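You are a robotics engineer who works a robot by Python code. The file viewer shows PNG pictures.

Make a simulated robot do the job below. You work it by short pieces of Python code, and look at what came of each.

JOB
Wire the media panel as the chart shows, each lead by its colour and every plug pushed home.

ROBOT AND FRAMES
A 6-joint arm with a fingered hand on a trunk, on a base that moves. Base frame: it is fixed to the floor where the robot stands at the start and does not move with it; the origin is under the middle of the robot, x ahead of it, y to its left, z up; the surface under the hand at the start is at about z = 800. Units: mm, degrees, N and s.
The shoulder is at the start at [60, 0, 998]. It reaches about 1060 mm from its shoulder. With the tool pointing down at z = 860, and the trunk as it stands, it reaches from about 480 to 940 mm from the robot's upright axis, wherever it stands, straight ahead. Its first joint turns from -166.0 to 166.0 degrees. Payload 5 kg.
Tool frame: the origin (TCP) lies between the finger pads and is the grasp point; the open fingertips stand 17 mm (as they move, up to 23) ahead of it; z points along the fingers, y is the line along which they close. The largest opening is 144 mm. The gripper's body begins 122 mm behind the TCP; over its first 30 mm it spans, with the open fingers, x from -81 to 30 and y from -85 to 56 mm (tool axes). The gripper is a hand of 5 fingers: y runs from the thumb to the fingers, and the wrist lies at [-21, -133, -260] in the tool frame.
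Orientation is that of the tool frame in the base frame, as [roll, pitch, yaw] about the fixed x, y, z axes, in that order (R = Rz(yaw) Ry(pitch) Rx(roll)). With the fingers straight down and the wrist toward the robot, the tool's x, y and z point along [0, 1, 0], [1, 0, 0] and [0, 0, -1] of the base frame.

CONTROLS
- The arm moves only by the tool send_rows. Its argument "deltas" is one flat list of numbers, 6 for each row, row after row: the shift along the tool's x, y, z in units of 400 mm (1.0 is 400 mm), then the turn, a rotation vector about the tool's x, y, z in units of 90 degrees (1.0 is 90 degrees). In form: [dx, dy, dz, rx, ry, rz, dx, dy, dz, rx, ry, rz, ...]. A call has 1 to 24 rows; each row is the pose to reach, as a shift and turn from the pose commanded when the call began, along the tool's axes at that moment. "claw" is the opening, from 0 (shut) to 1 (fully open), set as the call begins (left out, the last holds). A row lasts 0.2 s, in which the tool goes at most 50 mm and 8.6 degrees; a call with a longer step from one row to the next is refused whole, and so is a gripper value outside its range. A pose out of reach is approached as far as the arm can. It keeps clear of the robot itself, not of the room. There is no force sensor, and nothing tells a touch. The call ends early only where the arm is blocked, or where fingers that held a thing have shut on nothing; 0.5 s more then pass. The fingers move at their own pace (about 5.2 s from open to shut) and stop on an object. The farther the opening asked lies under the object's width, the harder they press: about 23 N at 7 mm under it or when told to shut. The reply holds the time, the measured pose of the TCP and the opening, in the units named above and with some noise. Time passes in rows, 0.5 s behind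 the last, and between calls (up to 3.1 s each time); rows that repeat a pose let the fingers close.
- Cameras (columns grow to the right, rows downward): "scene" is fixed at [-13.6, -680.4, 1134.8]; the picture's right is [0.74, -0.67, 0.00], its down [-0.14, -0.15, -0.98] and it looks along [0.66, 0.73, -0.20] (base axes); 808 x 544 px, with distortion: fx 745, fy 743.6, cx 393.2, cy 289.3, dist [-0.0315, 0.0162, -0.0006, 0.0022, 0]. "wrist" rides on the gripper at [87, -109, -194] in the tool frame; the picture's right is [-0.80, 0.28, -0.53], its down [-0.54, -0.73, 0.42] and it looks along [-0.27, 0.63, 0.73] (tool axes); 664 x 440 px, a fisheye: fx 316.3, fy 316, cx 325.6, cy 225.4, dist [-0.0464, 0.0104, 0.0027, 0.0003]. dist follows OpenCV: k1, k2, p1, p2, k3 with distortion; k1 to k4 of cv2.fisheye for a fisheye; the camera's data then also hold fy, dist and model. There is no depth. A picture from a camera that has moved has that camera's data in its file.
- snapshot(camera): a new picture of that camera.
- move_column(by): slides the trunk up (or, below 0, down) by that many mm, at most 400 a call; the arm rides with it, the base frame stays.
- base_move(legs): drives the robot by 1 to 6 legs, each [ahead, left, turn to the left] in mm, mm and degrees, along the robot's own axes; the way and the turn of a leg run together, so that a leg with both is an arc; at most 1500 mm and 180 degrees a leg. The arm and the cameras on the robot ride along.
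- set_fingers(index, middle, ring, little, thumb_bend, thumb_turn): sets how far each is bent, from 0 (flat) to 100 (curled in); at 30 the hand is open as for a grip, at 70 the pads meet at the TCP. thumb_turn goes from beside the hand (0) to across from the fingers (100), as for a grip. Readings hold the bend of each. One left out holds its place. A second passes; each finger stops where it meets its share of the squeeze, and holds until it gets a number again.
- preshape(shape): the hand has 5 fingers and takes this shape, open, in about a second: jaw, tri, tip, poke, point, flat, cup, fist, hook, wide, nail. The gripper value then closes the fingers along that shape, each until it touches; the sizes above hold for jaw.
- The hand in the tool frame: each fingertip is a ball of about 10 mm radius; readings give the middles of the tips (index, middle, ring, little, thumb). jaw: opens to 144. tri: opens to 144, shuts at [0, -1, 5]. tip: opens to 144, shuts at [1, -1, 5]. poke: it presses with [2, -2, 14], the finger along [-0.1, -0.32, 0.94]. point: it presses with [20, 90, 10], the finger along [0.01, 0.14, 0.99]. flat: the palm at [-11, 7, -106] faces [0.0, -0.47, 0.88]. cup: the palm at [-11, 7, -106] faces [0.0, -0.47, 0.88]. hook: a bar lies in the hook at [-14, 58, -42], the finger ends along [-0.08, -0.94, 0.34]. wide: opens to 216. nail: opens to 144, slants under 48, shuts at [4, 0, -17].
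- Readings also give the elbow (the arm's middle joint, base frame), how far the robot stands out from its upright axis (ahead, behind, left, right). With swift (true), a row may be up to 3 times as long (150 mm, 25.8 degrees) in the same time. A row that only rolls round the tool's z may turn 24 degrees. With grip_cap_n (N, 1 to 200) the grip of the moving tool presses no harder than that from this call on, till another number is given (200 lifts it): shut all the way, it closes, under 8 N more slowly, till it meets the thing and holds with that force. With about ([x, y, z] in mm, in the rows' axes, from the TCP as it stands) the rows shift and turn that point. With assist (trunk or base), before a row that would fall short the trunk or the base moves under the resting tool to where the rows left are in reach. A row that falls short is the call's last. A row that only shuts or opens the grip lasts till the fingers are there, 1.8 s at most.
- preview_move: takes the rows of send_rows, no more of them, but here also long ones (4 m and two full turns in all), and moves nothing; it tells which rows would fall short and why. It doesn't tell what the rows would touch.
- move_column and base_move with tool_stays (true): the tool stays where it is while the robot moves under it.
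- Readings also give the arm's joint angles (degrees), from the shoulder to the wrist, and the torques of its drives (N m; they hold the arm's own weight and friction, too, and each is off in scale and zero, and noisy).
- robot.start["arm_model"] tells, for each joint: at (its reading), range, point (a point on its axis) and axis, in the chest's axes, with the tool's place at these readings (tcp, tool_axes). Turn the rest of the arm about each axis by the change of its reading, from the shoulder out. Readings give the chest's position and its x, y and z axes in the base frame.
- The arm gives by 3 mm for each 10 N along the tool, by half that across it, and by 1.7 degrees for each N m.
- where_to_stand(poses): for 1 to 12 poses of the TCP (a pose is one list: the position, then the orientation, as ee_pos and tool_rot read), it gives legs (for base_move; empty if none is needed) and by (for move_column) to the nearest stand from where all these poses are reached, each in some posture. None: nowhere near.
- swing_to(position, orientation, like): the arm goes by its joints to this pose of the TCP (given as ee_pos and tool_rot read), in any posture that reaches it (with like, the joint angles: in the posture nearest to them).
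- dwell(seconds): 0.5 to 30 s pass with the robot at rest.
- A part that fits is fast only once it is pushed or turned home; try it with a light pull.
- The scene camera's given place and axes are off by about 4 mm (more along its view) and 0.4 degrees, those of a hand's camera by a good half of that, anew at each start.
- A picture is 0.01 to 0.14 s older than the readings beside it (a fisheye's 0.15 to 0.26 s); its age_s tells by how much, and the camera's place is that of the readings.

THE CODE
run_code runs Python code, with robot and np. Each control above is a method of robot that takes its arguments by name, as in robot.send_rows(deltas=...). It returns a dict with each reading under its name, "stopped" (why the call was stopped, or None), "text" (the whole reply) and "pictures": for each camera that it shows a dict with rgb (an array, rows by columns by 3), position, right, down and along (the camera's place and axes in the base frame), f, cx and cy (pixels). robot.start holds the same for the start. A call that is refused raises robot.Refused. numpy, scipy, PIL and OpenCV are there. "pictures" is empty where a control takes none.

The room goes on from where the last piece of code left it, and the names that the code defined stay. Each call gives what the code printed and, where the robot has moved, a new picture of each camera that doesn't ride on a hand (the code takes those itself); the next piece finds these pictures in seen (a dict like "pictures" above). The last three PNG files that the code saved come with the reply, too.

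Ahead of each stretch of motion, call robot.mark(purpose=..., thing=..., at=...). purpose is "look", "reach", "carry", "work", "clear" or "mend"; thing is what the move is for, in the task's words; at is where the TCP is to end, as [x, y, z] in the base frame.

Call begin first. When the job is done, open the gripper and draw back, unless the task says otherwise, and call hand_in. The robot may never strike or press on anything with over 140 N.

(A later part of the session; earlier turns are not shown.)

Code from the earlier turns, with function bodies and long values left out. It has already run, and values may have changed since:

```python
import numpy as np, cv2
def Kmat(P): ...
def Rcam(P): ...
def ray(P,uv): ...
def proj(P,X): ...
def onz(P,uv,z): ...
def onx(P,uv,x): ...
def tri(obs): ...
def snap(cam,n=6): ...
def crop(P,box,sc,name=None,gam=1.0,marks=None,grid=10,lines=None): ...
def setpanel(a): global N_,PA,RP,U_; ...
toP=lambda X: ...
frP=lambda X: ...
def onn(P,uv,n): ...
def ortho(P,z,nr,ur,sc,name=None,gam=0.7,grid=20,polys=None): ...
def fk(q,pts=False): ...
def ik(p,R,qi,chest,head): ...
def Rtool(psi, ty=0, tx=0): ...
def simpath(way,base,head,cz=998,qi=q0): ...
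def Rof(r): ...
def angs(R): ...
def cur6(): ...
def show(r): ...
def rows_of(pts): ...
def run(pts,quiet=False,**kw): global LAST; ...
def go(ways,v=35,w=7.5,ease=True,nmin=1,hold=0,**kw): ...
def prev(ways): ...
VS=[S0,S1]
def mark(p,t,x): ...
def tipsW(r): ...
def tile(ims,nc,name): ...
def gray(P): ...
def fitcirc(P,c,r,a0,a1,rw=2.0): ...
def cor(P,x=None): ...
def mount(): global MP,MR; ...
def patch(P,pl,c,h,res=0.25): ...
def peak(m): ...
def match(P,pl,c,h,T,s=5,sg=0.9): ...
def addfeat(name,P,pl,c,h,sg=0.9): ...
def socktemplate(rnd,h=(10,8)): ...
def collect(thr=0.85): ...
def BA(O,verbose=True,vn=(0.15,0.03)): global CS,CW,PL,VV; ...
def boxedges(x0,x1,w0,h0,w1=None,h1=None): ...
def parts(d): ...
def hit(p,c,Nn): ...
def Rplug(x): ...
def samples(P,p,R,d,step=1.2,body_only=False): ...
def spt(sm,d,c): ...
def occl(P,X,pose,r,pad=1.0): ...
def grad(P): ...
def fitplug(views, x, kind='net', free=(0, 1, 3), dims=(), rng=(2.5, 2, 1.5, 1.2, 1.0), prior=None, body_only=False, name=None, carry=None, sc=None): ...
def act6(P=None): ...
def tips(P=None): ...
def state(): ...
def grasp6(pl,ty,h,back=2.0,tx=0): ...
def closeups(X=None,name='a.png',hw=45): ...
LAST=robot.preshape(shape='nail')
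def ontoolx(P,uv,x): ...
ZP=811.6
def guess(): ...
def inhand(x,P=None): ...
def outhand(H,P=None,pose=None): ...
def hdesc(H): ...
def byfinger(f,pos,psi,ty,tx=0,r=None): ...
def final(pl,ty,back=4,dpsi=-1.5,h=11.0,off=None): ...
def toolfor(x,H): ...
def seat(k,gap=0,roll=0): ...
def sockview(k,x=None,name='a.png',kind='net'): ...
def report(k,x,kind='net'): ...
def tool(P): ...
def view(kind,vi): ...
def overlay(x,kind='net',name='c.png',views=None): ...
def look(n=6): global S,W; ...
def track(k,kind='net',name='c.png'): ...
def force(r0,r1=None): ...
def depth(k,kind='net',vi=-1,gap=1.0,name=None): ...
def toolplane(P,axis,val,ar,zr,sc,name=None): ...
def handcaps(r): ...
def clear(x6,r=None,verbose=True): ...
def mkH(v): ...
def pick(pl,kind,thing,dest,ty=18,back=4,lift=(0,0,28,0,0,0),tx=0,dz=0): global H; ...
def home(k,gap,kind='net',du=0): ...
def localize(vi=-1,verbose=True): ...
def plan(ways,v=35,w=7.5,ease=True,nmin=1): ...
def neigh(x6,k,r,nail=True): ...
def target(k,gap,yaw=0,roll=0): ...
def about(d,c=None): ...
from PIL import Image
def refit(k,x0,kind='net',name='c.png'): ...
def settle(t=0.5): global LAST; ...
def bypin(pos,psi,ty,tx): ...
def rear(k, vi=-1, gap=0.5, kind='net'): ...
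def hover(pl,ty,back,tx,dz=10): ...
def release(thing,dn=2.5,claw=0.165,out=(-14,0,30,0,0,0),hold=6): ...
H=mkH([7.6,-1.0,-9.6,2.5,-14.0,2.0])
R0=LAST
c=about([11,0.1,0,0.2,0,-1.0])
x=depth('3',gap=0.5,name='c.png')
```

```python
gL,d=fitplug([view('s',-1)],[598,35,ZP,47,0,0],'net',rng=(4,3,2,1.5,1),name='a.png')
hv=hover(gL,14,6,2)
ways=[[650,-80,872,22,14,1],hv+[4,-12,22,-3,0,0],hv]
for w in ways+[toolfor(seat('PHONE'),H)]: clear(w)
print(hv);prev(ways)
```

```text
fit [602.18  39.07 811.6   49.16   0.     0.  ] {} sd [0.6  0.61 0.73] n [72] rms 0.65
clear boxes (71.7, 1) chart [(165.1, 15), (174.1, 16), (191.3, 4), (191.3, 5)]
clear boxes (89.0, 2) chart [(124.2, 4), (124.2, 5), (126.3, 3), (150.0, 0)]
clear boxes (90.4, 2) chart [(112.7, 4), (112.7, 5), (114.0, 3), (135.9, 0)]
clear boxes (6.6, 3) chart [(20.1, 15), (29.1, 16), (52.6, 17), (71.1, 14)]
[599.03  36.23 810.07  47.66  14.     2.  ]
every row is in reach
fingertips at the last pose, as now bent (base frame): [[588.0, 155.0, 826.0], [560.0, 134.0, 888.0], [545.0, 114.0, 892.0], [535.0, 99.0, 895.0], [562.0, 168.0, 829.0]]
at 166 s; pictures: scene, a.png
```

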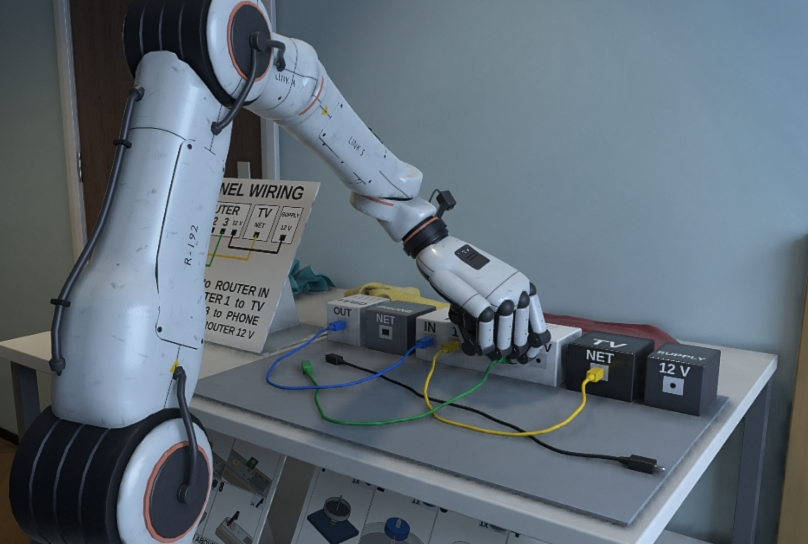

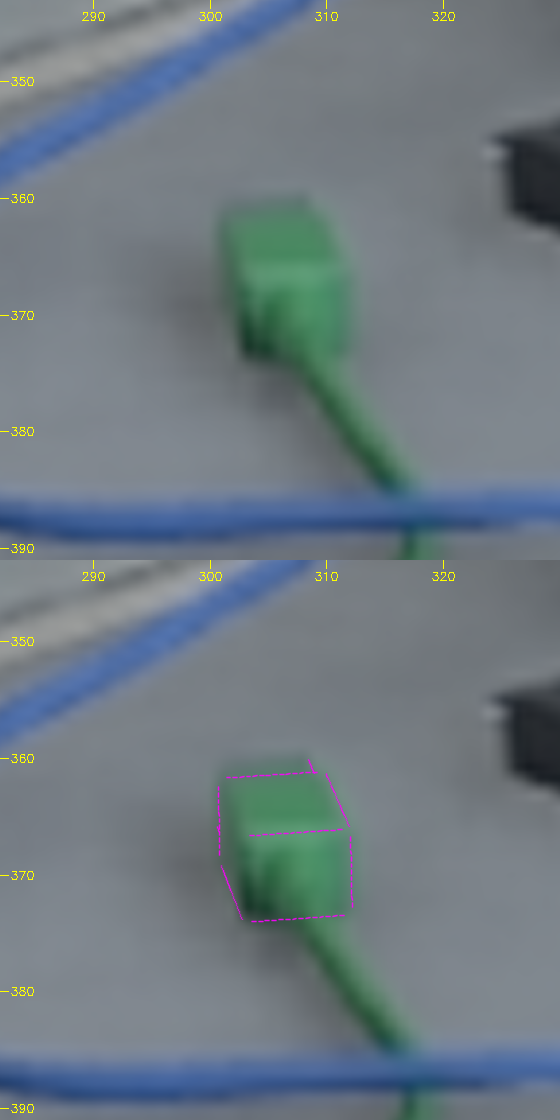

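```python
release('green plug in ROUTER 3',dn=3,out=(-18,6,32,2,0,1))
mark('reach','green plug (other end)',hv-[0,0,10,0,0,0])
go(ways);look();state()
pl,d=fitplug([view('w',-1)],gL,'net',rng=(4,3,2,1.5,1));print(hdesc(inhand(pl)));overlay(pl,'net')
closeups(pl[:3],hw=90)
```

```text
stopped None t 168.6 meas [ 712.02 -204.34  860.3 ] [-0.44 14.6  -0.58] cmd [ 711.72 -203.38  860.9    -0.46   14.23   -0.29] w 24.3
  idx [4.4, 21.8, -16.3] thumb [3.1, -23.4, -17.9] q [-25.7, 10.2, 0.0, 101.9, -66.6, 83.2, 100.5] tau [0.51, -22.37, -0.08, -13.47, -2.27, -0.49, 0.04] cz 884.2
stopped None t 171.2 meas [596.99  35.75 809.7 ] [47.56 13.81  1.85] cmd [599.03  36.23 810.07  47.66  14.     2.  ] w 24.3
  idx [4.4, 21.8, -16.3] thumb [3.1, -23.4, -17.9] q [-50.5, -3.5, 0.0, 124.3, -60.3, 57.6, 97.3] tau [0.06, -16.9, -0.01, -13.26, -1.72, -0.68, 0.09] cz 884.2
act [597.72  36.02 810.5   47.58  14.     1.88] act-cmd [-1.31 -0.21  0.43 -0.08  0.   -0.12] tips [614.43  21.19 826.65 580.    50.42 829.38]
fit [601.28  38.59 811.6   48.89   0.     0.  ] {} sd [0.1  0.1  0.51] n [64] rms 0.5
[  4.44   0.86  -0.06   1.35 -14.04  -1.56]
at 171 s; pictures: scene, c.png, a.png
```

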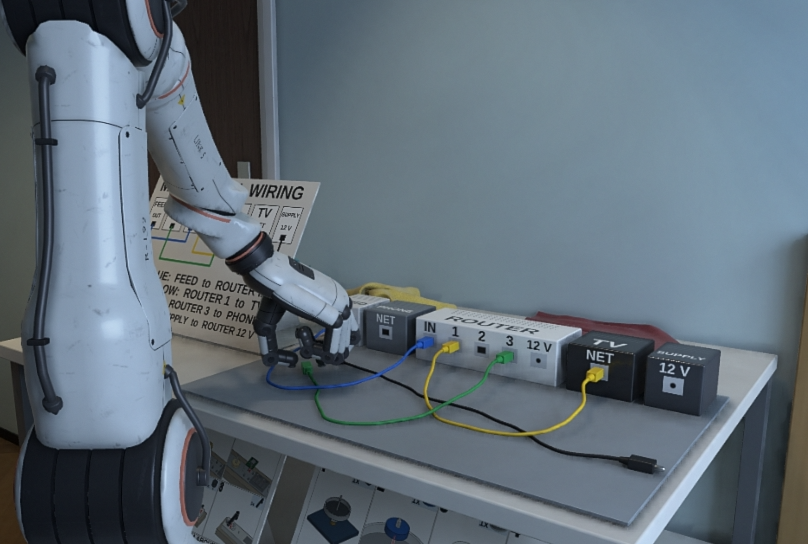

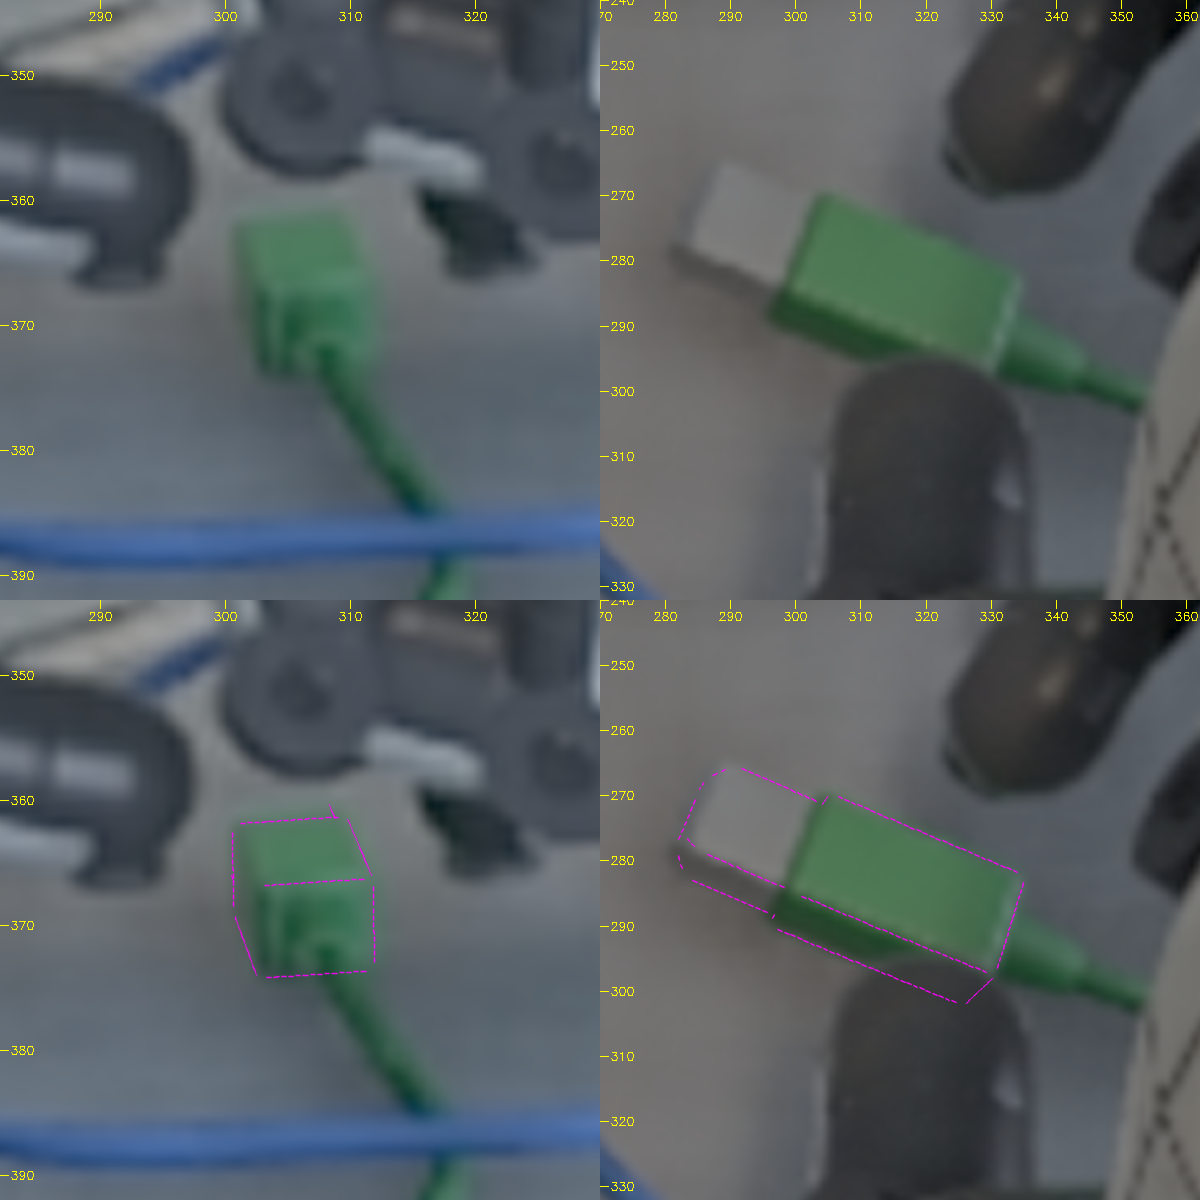

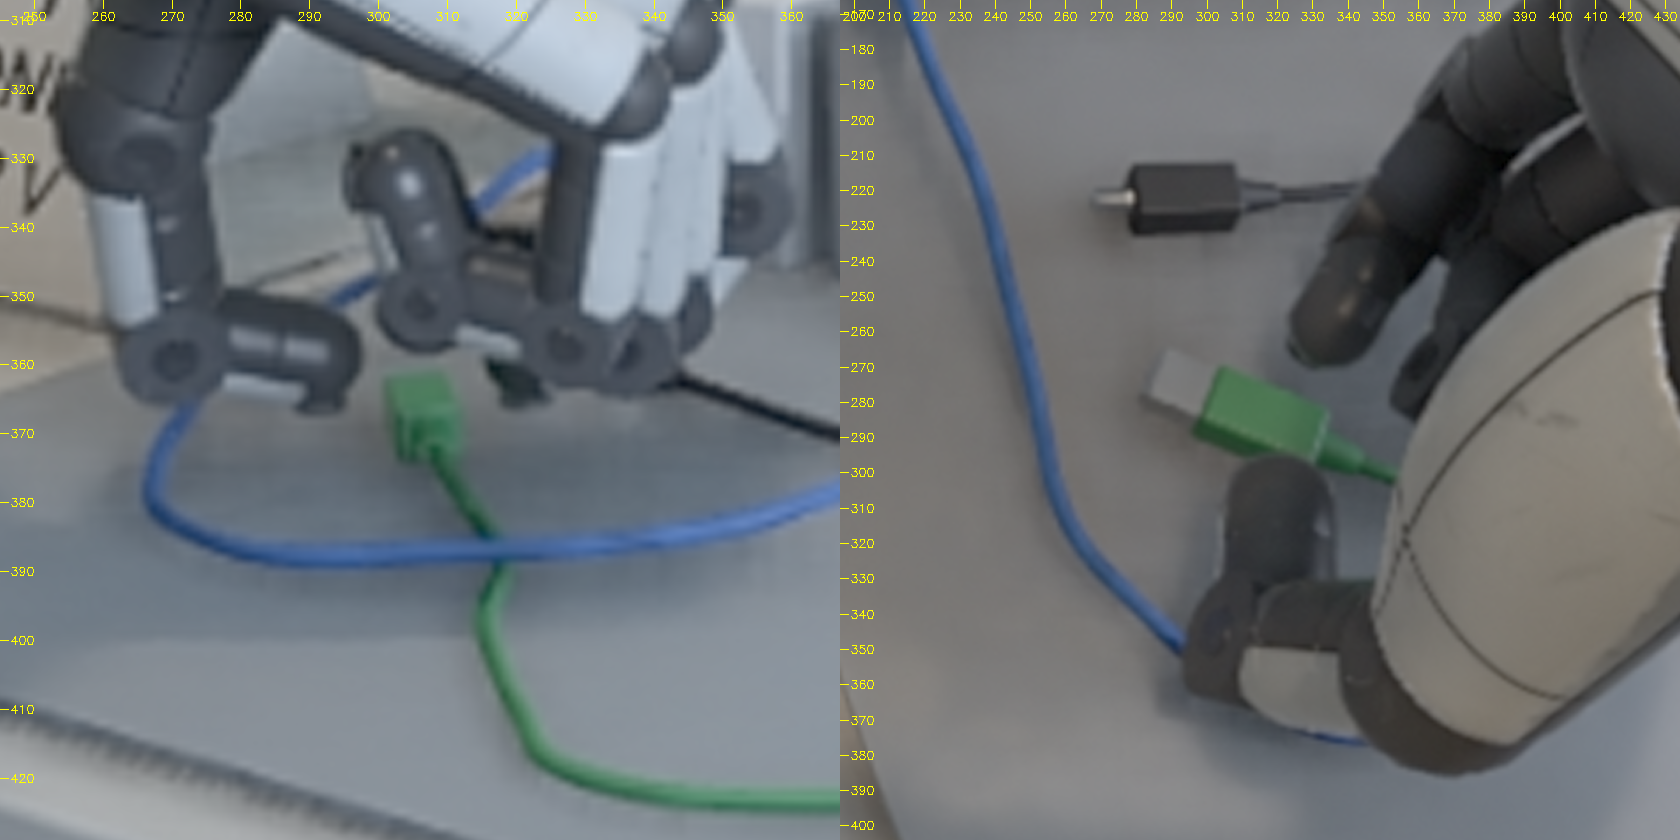

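```python
x=pick(pl,'net','green plug to PHONE',seat('PHONE'),ty=14,back=6,tx=2,lift=(10,-2,28,-4,0,0))
x=refit('PHONE',x)
```

```text
grasp [599.87  34.08 799.11  47.39  14.     2.  ]
stopped None t 173.8 meas [597.56  32.25 799.2 ] [47.46 13.71  1.85] cmd [599.87  34.08 799.11  47.39  14.     2.  ] w 10.4
  idx [4.6, 14.5, -14.9] thumb [3.0, -16.9, -17.5] q [-50.2, -2.8, 0.0, 125.2, -60.9, 56.4, 98.9] tau [0.14, -16.93, -0.01, -13.28, -1.72, -0.69, 0.05] cz 884.2
act [598.05  32.56 800.16  47.59  13.79   1.99] act-cmd [-1.83 -1.51  1.04  0.2  -0.21 -0.01] tips [609.76  23.1  815.21 585.18  42.61 818.44]
fit [602.65  38.22 811.66  49.55   0.54   1.45] {} sd [0.17 0.27 0.48 1.03 1.65 0.87] n [50] rms 0.65
inhand [  9.81  -0.82  -9.41   2.04 -13.31  -0.05]
stopped None t 175.5 meas [609.3   31.64 827.4 ] [43.6  14.11  1.94] cmd [609.87  32.08 827.11  43.39  14.     2.  ] w 10.3
  idx [4.6, 14.5, -14.9] thumb [3.0, -16.9, -17.5] q [-50.0, -2.6, 0.0, 120.6, -60.4, 62.4, 96.3] tau [-0.08, -17.55, 0.03, -13.38, -1.76, -0.64, 0.09] cz 884.2
act [608.64  31.43 828.46  43.61  14.16   1.99] act-cmd [-1.24 -0.65  1.35  0.22  0.16 -0.01] tips [619.59  21.1  843.52 596.42  42.26 846.74]
fit [614.36  37.21 839.57  44.3    0.32   2.02] {} sd [0.23 0.41 0.86 1.24 1.65 1.02] n [46] rms 0.55
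inhand [ 10.6   -0.63  -8.76   0.72 -13.86   0.2 ]
fit [614.35  37.21 839.57  44.14   0.32   2.02] {} sd [0.12 0.14 0.99] n [35] rms 0.53
fit [614.3   37.51 839.91  44.7    2.61   2.25] {} sd [0.14 0.16 0.2  1.01 1.11 1.02] n [46, 26] rms 0.55
plug [614.3   37.51 839.91  44.7    2.61   2.25] tip - socket [-113.84   51.68    1.36] centre - seat [-119.83   33.48    0.18]
inhand [ 10.84  -0.9   -9.04   1.21 -11.59   0.56]
at 175 s; pictures: scene, c.png
```

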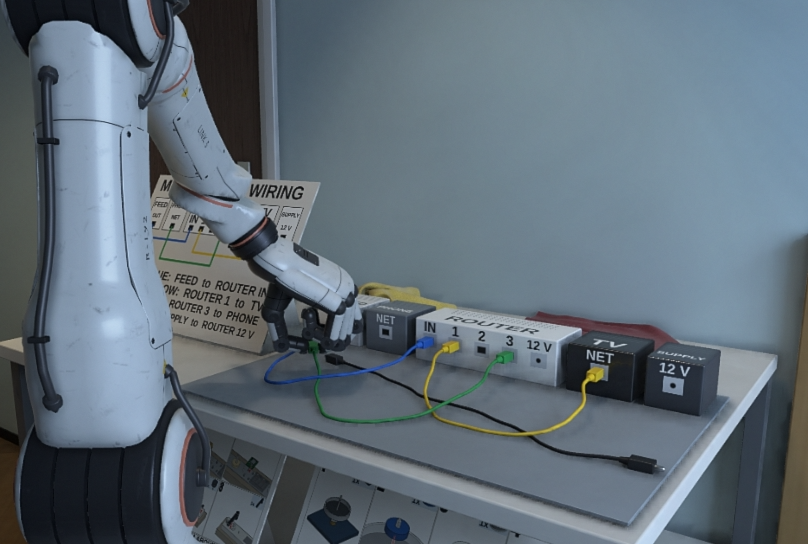

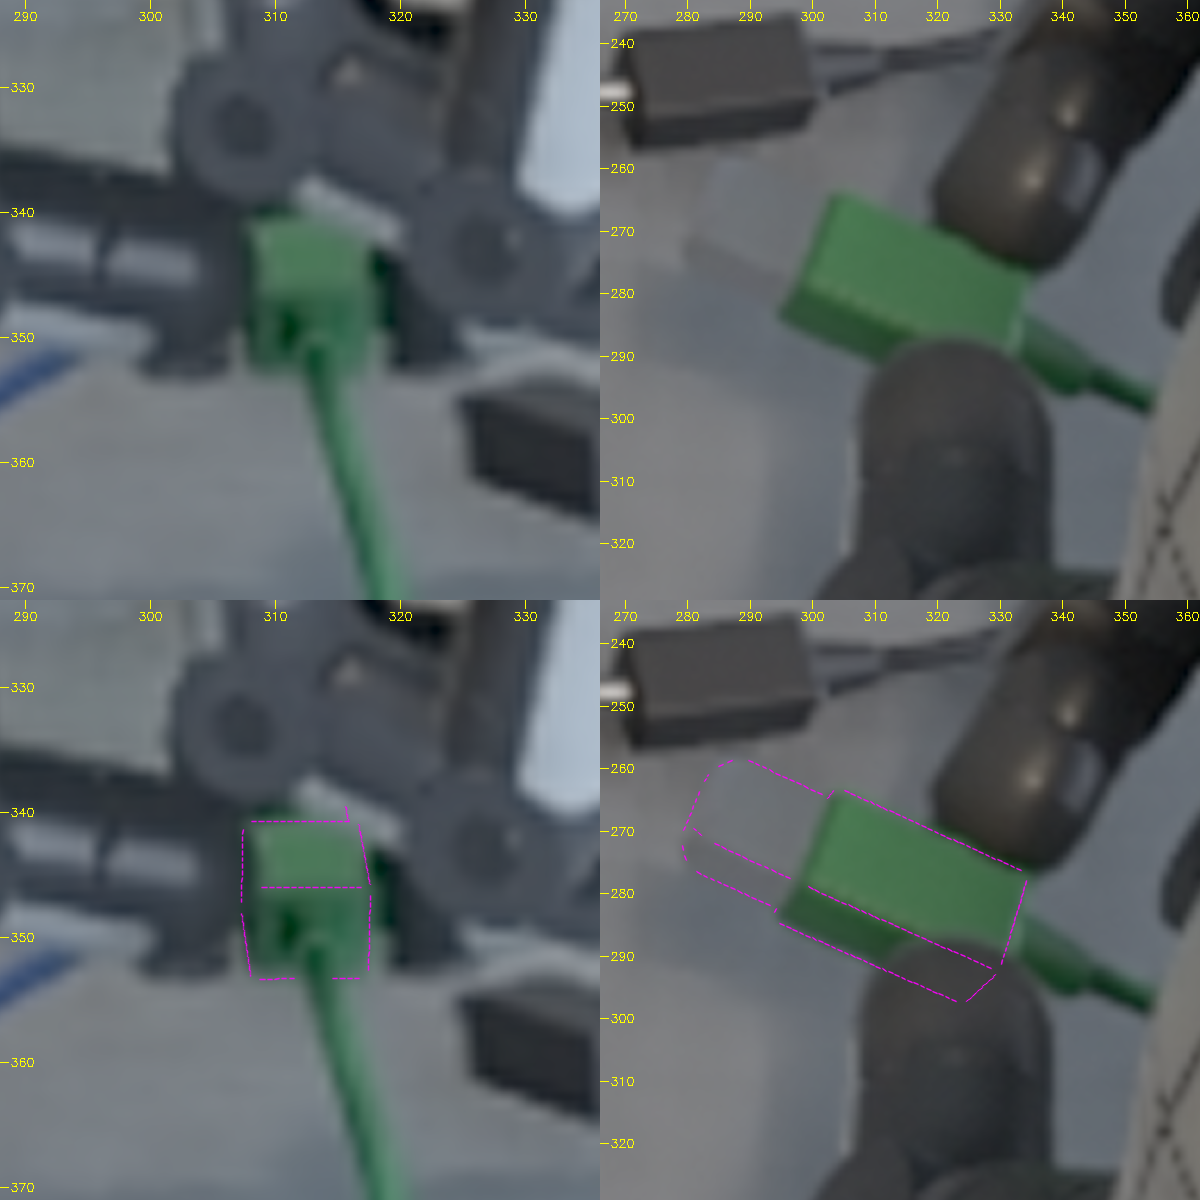

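```python
H=inhand(x)
c=np.array([672,10,831,36,13,1.]);clear(c)
go([c],v=18,claw=0,grip_cap_n=16);look(10);state()
x=refit('PHONE',outhand(H))
```

```text
clear boxes (27.6, 2) chart [(103.2, 4), (103.2, 5), (105.7, 3), (106.4, 15)]
stopped None t 177.2 meas [669.74   9.36 831.1 ] [36.06 12.9   1.07] cmd [672.  10. 831.  36.  13.   1.] w 9.3
  idx [4.9, 14.3, -16.3] thumb [3.0, -16.9, -17.5] q [-45.2, 6.0, 0.0, 110.5, -61.6, 67.0, 95.2] tau [-0.04, -21.67, 0.0, -13.49, -2.07, -0.86, 0.07] cz 884.2
act [670.25   9.83 831.4   36.04  12.98   1.24] act-cmd [-1.75 -0.17  0.4   0.04 -0.02  0.24] tips [679.78  -1.38 848.07 659.72  22.58 849.49]
fit [676.45  15.43 842.66  38.83   1.42   1.53] {} sd [0.17 0.15 1.25] n [34] rms 0.97
fit [676.49  15.01 842.05  39.57   3.11   1.67] {} sd [0.14 0.2  0.42 1.19 1.94 0.99] n [60, 34] rms 0.84
plug [676.49  15.01 842.05  39.57   3.11   1.67] tip - socket [-50.11  27.46   3.72] centre - seat [-57.65  10.98   2.31]
inhand [10.28 -0.76 -8.54  3.65 -9.92  1.25]
at 177 s; pictures: scene, c.png
```

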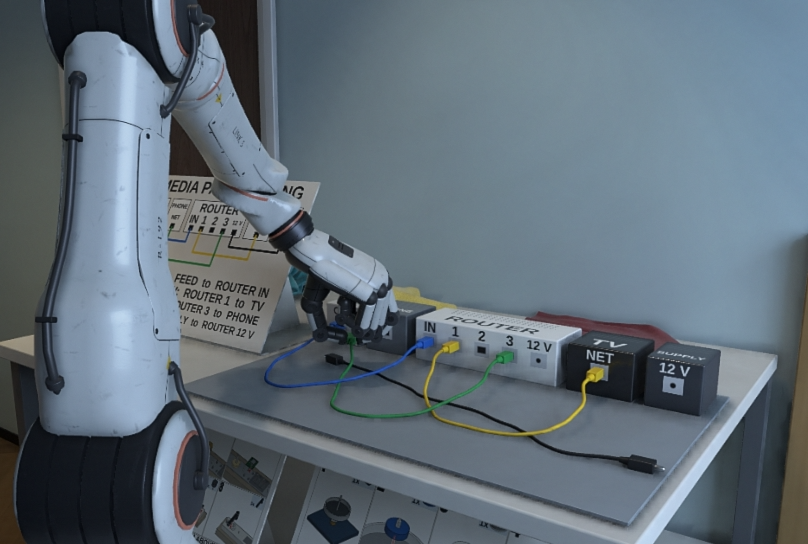

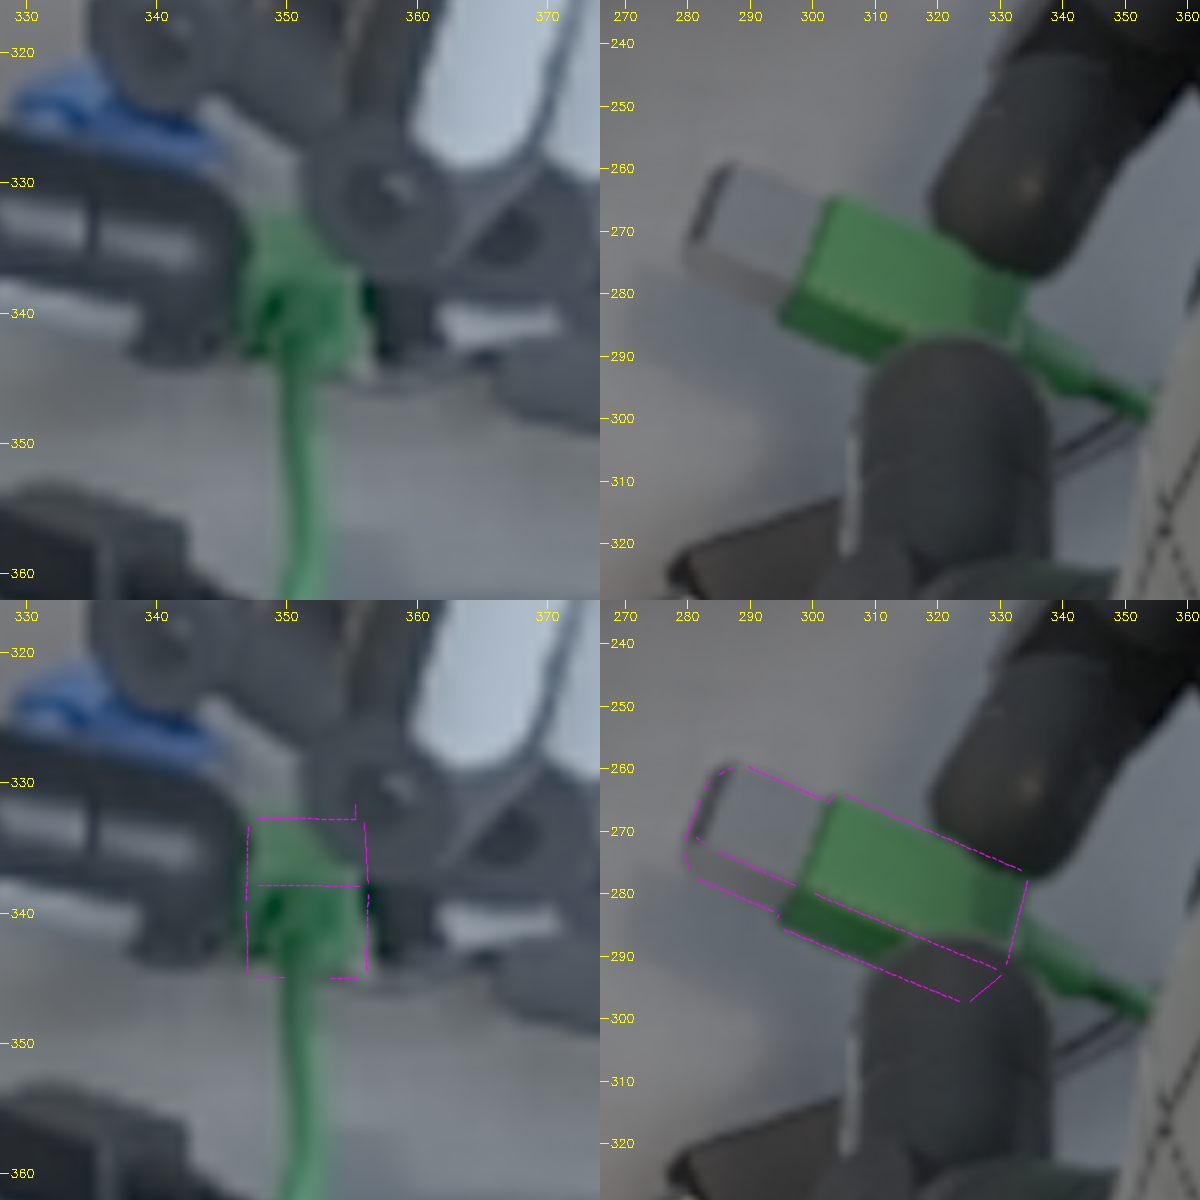

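```python
H=mkH([10.6,-1.1,-9.2,3.5,-10.3,1.2])
c=toolfor(seat('PHONE',13.6+12,roll=0.3),H)+[0.8,0.9,-0.2,0,0,0];print(c);clear(c);clear(c+[32,0,0,0,0,0])
go([c+[-8,1,0.5,7,0,0],c],v=14);look(10);state()
x,e=track('PHONE');x=refit('PHONE',x,name='b.png');rear('FEED');rear('IN')
```

```text
[700.5    4.29 828.59  -3.29  10.34  -0.27]
clear boxes (32.3, 4) chart [(25.7, 15), (34.7, 16), (65.9, 17), (82.0, 14)]
clear boxes (0.3, 4) chart [(28.7, 15), (37.7, 16), (44.3, 17), (67.2, 14)]
stopped None t 179.3 meas [700.45   2.36 829.  ] [-3.04 10.4  -0.3 ] cmd [700.5    4.29 828.59  -3.29  10.34  -0.27] w 8.4
  idx [4.9, 14.3, -16.3] thumb [3.0, -16.9, -17.5] q [-45.5, 26.4, 0.0, 83.3, -68.8, 106.3, 102.9] tau [-0.49, -28.45, -0.09, -12.48, -2.12, -0.44, 0.15] cz 882.7
act [699.98   3.14 829.88  -3.09  10.46  -0.14] act-cmd [-0.52 -1.15  1.29  0.21  0.12  0.14] tips [701.07 -11.2  846.83 700.67  20.07 847.59]
fit [708.7    4.02 840.97   0.62   0.09   0.65] {} sd [0.15 0.21 0.34 0.62 0.66 0.85] n [48] rms 0.98
inhand [ 10.53  -1.33  -9.34   3.77 -10.34   1.47]
plug [708.7    4.02 840.97   0.62   0.09   0.65] tip - socket [-11.93   0.27   1.27] centre - seat [-25.43  -0.01   1.23]
fit [708.63   4.13 840.97  -0.88   0.09   0.65] {} sd [0.13 0.19 1.33] n [25] rms 0.82
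fit [708.93   4.42 841.89   0.91  -0.23   1.31] {} sd [0.16 0.27 0.49 1.67 2.61 1.3 ] n [48, 13] rms 0.64
plug [708.93   4.42 841.89   0.91  -0.23   1.31] tip - socket [-11.7    0.8    2.05] centre - seat [-25.2    0.38   2.16]
inhand [ 10.91  -1.73 -10.21   4.07 -10.66   2.19]
FEED rear gap [(-0.2, 27), (-0.05, 30), (0.75, 44), (-0.15, 35), (0.0, 35), (0.1, 42), (0.3, 45)]
IN rear gap [(0.95, 13), (0.5, 16), (0.45, 15), (1.25, 23), (1.15, 23), (0.6, 37), (0.95, 54)]
at 179 s; pictures: scene, c.png, b.png
```

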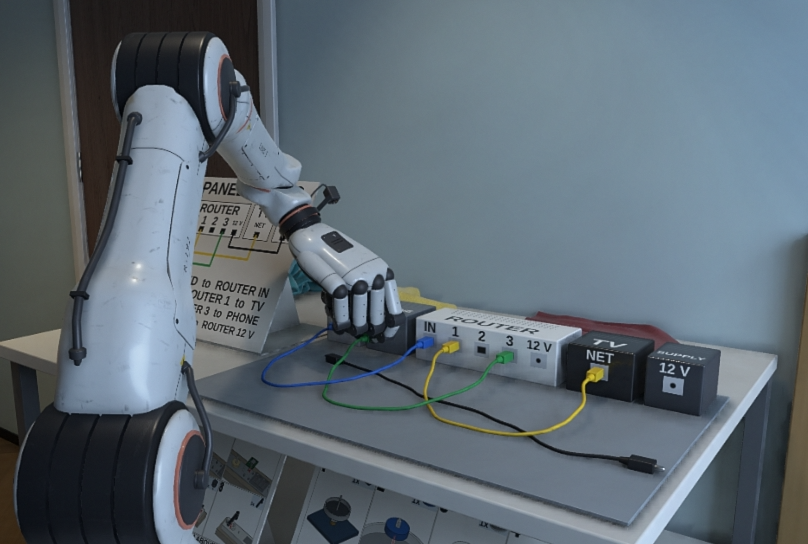

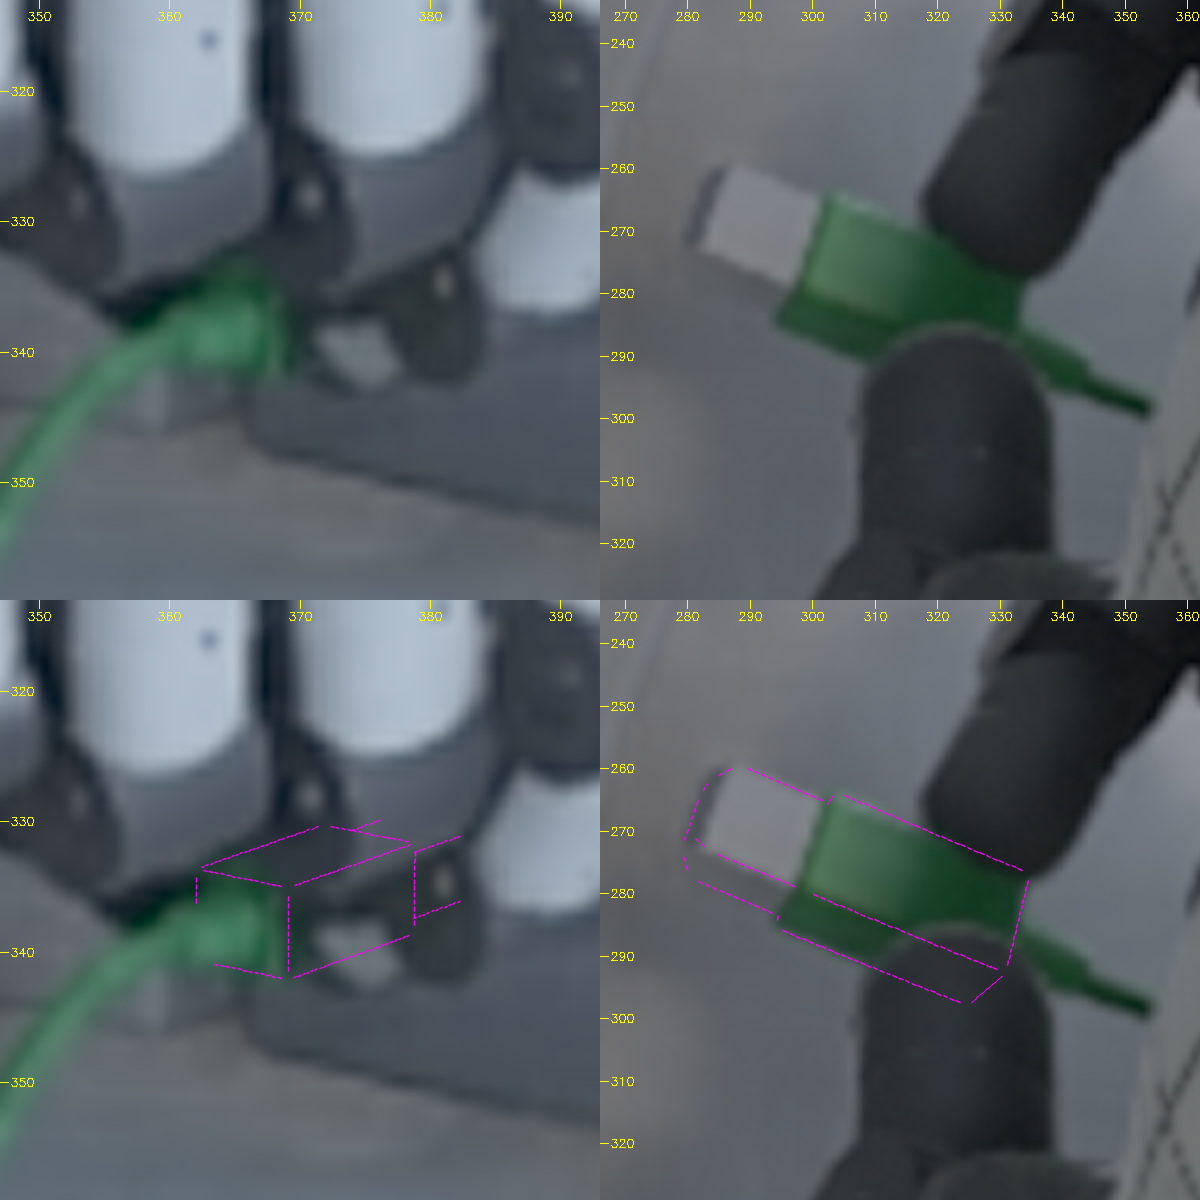

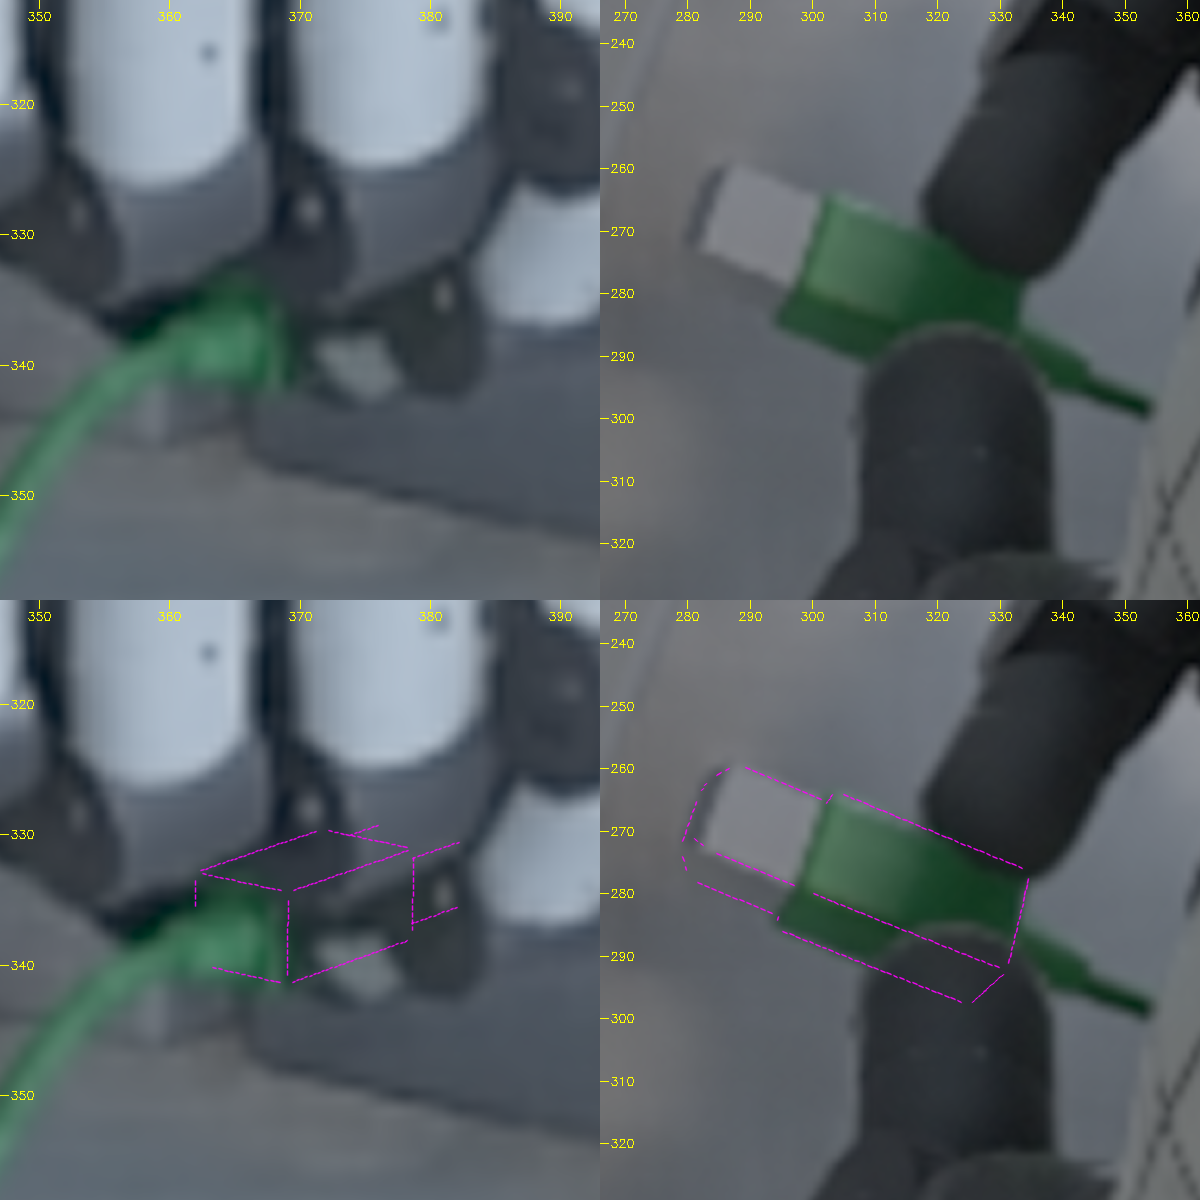

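```python
H=mkH([10.7,-1.5,-9.7,3.9,-10.4,1.7]);R0=LAST
c=about([9,-0.1,-1.2,-0.3,0,-0.4]);mark('work','green plug into PHONE',c+[16,0,0,0,0,0])
go([c,c+[12,0,0,0,0,0]],v=4.5);look();state();force(R0)
x,e=track('PHONE');depth('PHONE',gap=seat('PHONE')[0]-x[0])
```

```text
stopped None t 181.1 meas [716.6    3.66 827.7 ] [-3.64 10.8  -0.79] cmd [721.49   4.15 827.4   -3.59  10.34  -0.67] w 9.2
  idx [4.8, 13.1, -15.8] thumb [2.3, -16.7, -17.3] q [-44.7, 29.5, 0.0, 79.0, -70.1, 107.9, 101.4] tau [2.12, -29.08, -0.24, -13.88, -3.46, -2.46, 0.43] cz 883.4
act [718.17   2.87 828.02  -3.67  10.7   -0.74] act-cmd [-3.32 -1.28  0.62 -0.07  0.36 -0.06] tips [719.13 -10.1  844.6  718.3   19.82 845.23]
force on world (n,u,z) [ 8.92 -0.84 -1.71]
fit [725.84   3.68 839.56  -0.94   0.4    0.34] {} sd [0.47 0.25 0.3  1.39 0.74 0.87] n [25] rms 0.76
inhand [  9.61  -1.15  -9.95   2.76 -10.25   1.59]
plug [725.84   3.68 839.56  -0.94   0.4    0.34] tip - socket [ 5.2  -0.78  0.01] centre - seat [-8.3  -0.35 -0.18]
fit [725.5    3.66 839.73   0.15   0.     0.  ] {} sd [0.41 0.13] n [19] rms 1.03
PHONE gap 8.63
at 181 s; pictures: scene, c.png
```

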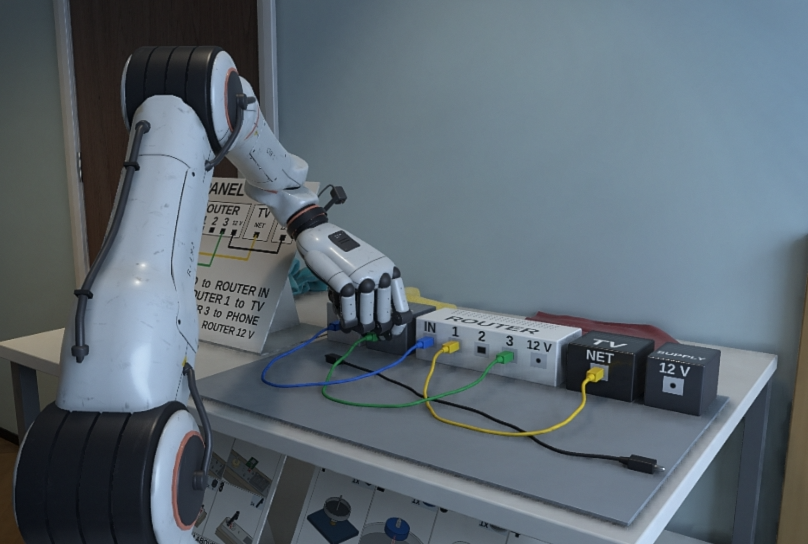

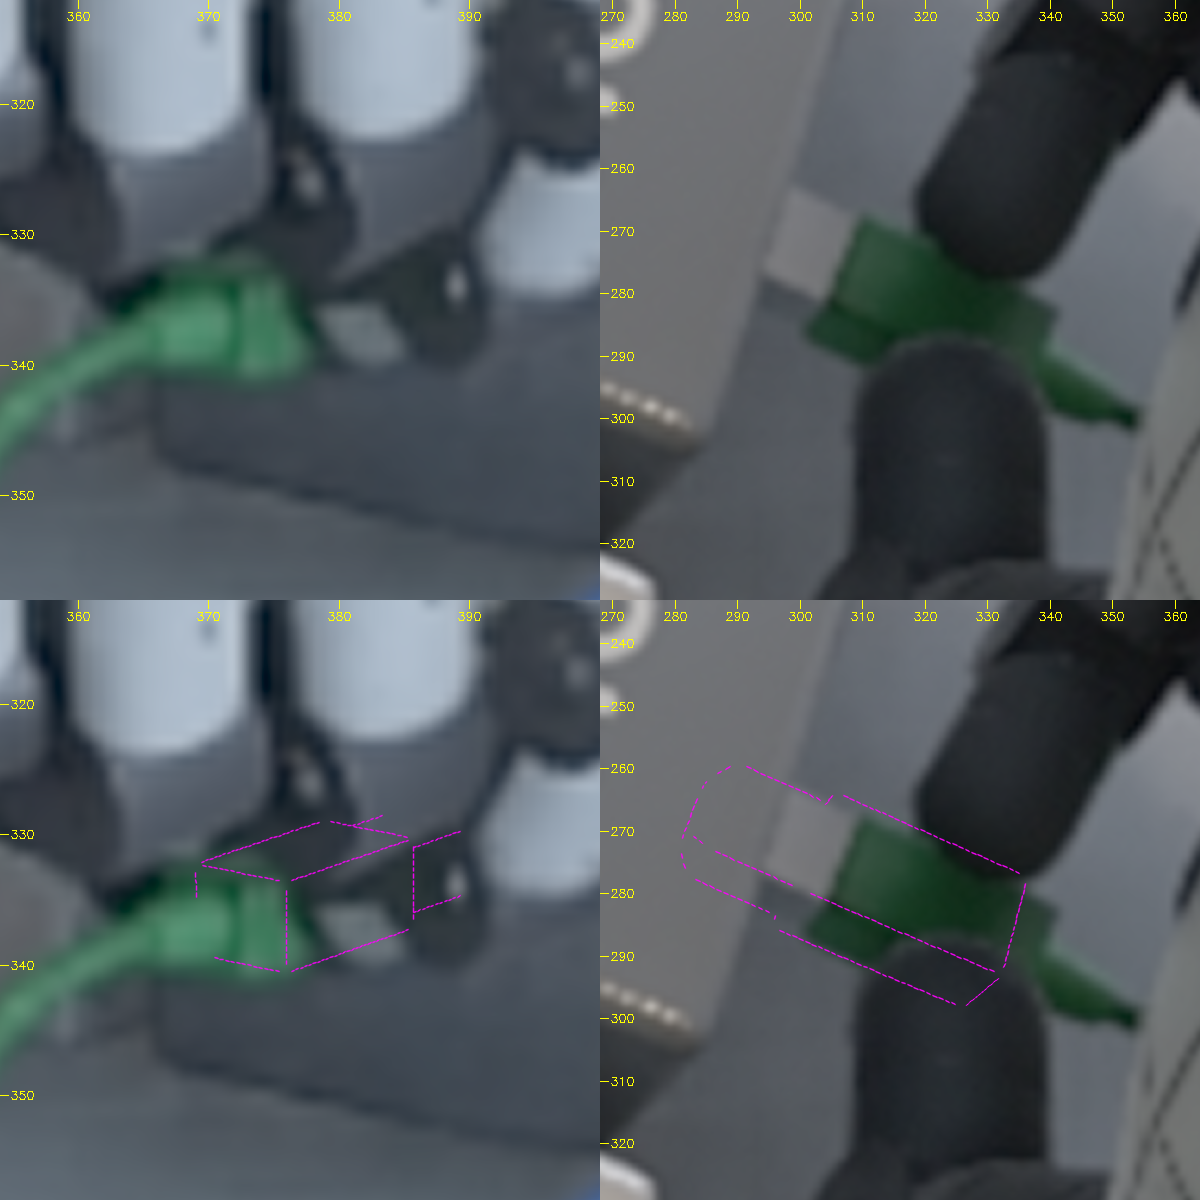

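```python
look(20)
for p0 in (0,6):
    x=refit('PHONE',np.array([721.3,3.8,839.7,0,p0,0.3]))
sockview('PHONE')
ims=[]
for i in (-3,-1):
    a=VS[i]['rgb'][322:352,350:390].astype(float)
    y=cv2.resize(a[...,1]-a[...,0],None,fx=21,fy=21,interpolation=cv2.INTER_CUBIC);g=cv2.resize(a,None,fx=21,fy=21,interpolation=cv2.INTER_CUBIC)
    ims.append(np.vstack([np.repeat(np.clip(y/y.max(),0,1)[...,None],3,2),np.clip(g/np.percentile(g,99),0,1)**.7]))
Image.fromarray((np.hstack(ims)*255).astype('uint8')).save('b.png')
```

```text
fit [721.55   4.85 839.7   -7.04   0.     0.3 ] {} sd [0.13 0.1  0.6 ] n [18] rms 0.88
fit [720.99   4.22 838.3  -10.31  -7.98  -3.67] {} sd [0.26 0.2  0.32 1.1  1.88 1.35] n [37, 24] rms 0.7
plug [720.99   4.22 838.3  -10.31  -7.98  -3.67] tip - socket [-0.3  -4.4  -5.03] centre - seat [-13.14   0.19  -1.43]
inhand [  4.6   -1.4   -9.62  -6.83 -18.7   -4.2 ]
fit [723.48   4.52 839.7   -3.34   6.     0.3 ] {} sd [0.16 0.14 0.98] n [29] rms 0.59
fit [721.26   4.57 838.94  -7.78  -3.75  -2.9 ] {} sd [0.25 0.26 0.46 1.71 2.86 1.4 ] n [30, 19] rms 0.71
plug [721.26   4.57 838.94  -7.78  -3.75  -2.9 ] tip - socket [ 0.33 -2.95 -2.49] centre - seat [-12.87   0.54  -0.79]
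inhand [  4.96  -1.76 -10.21  -4.19 -14.48  -2.94]
at 181 s; pictures: c.png, a.png, b.png
```

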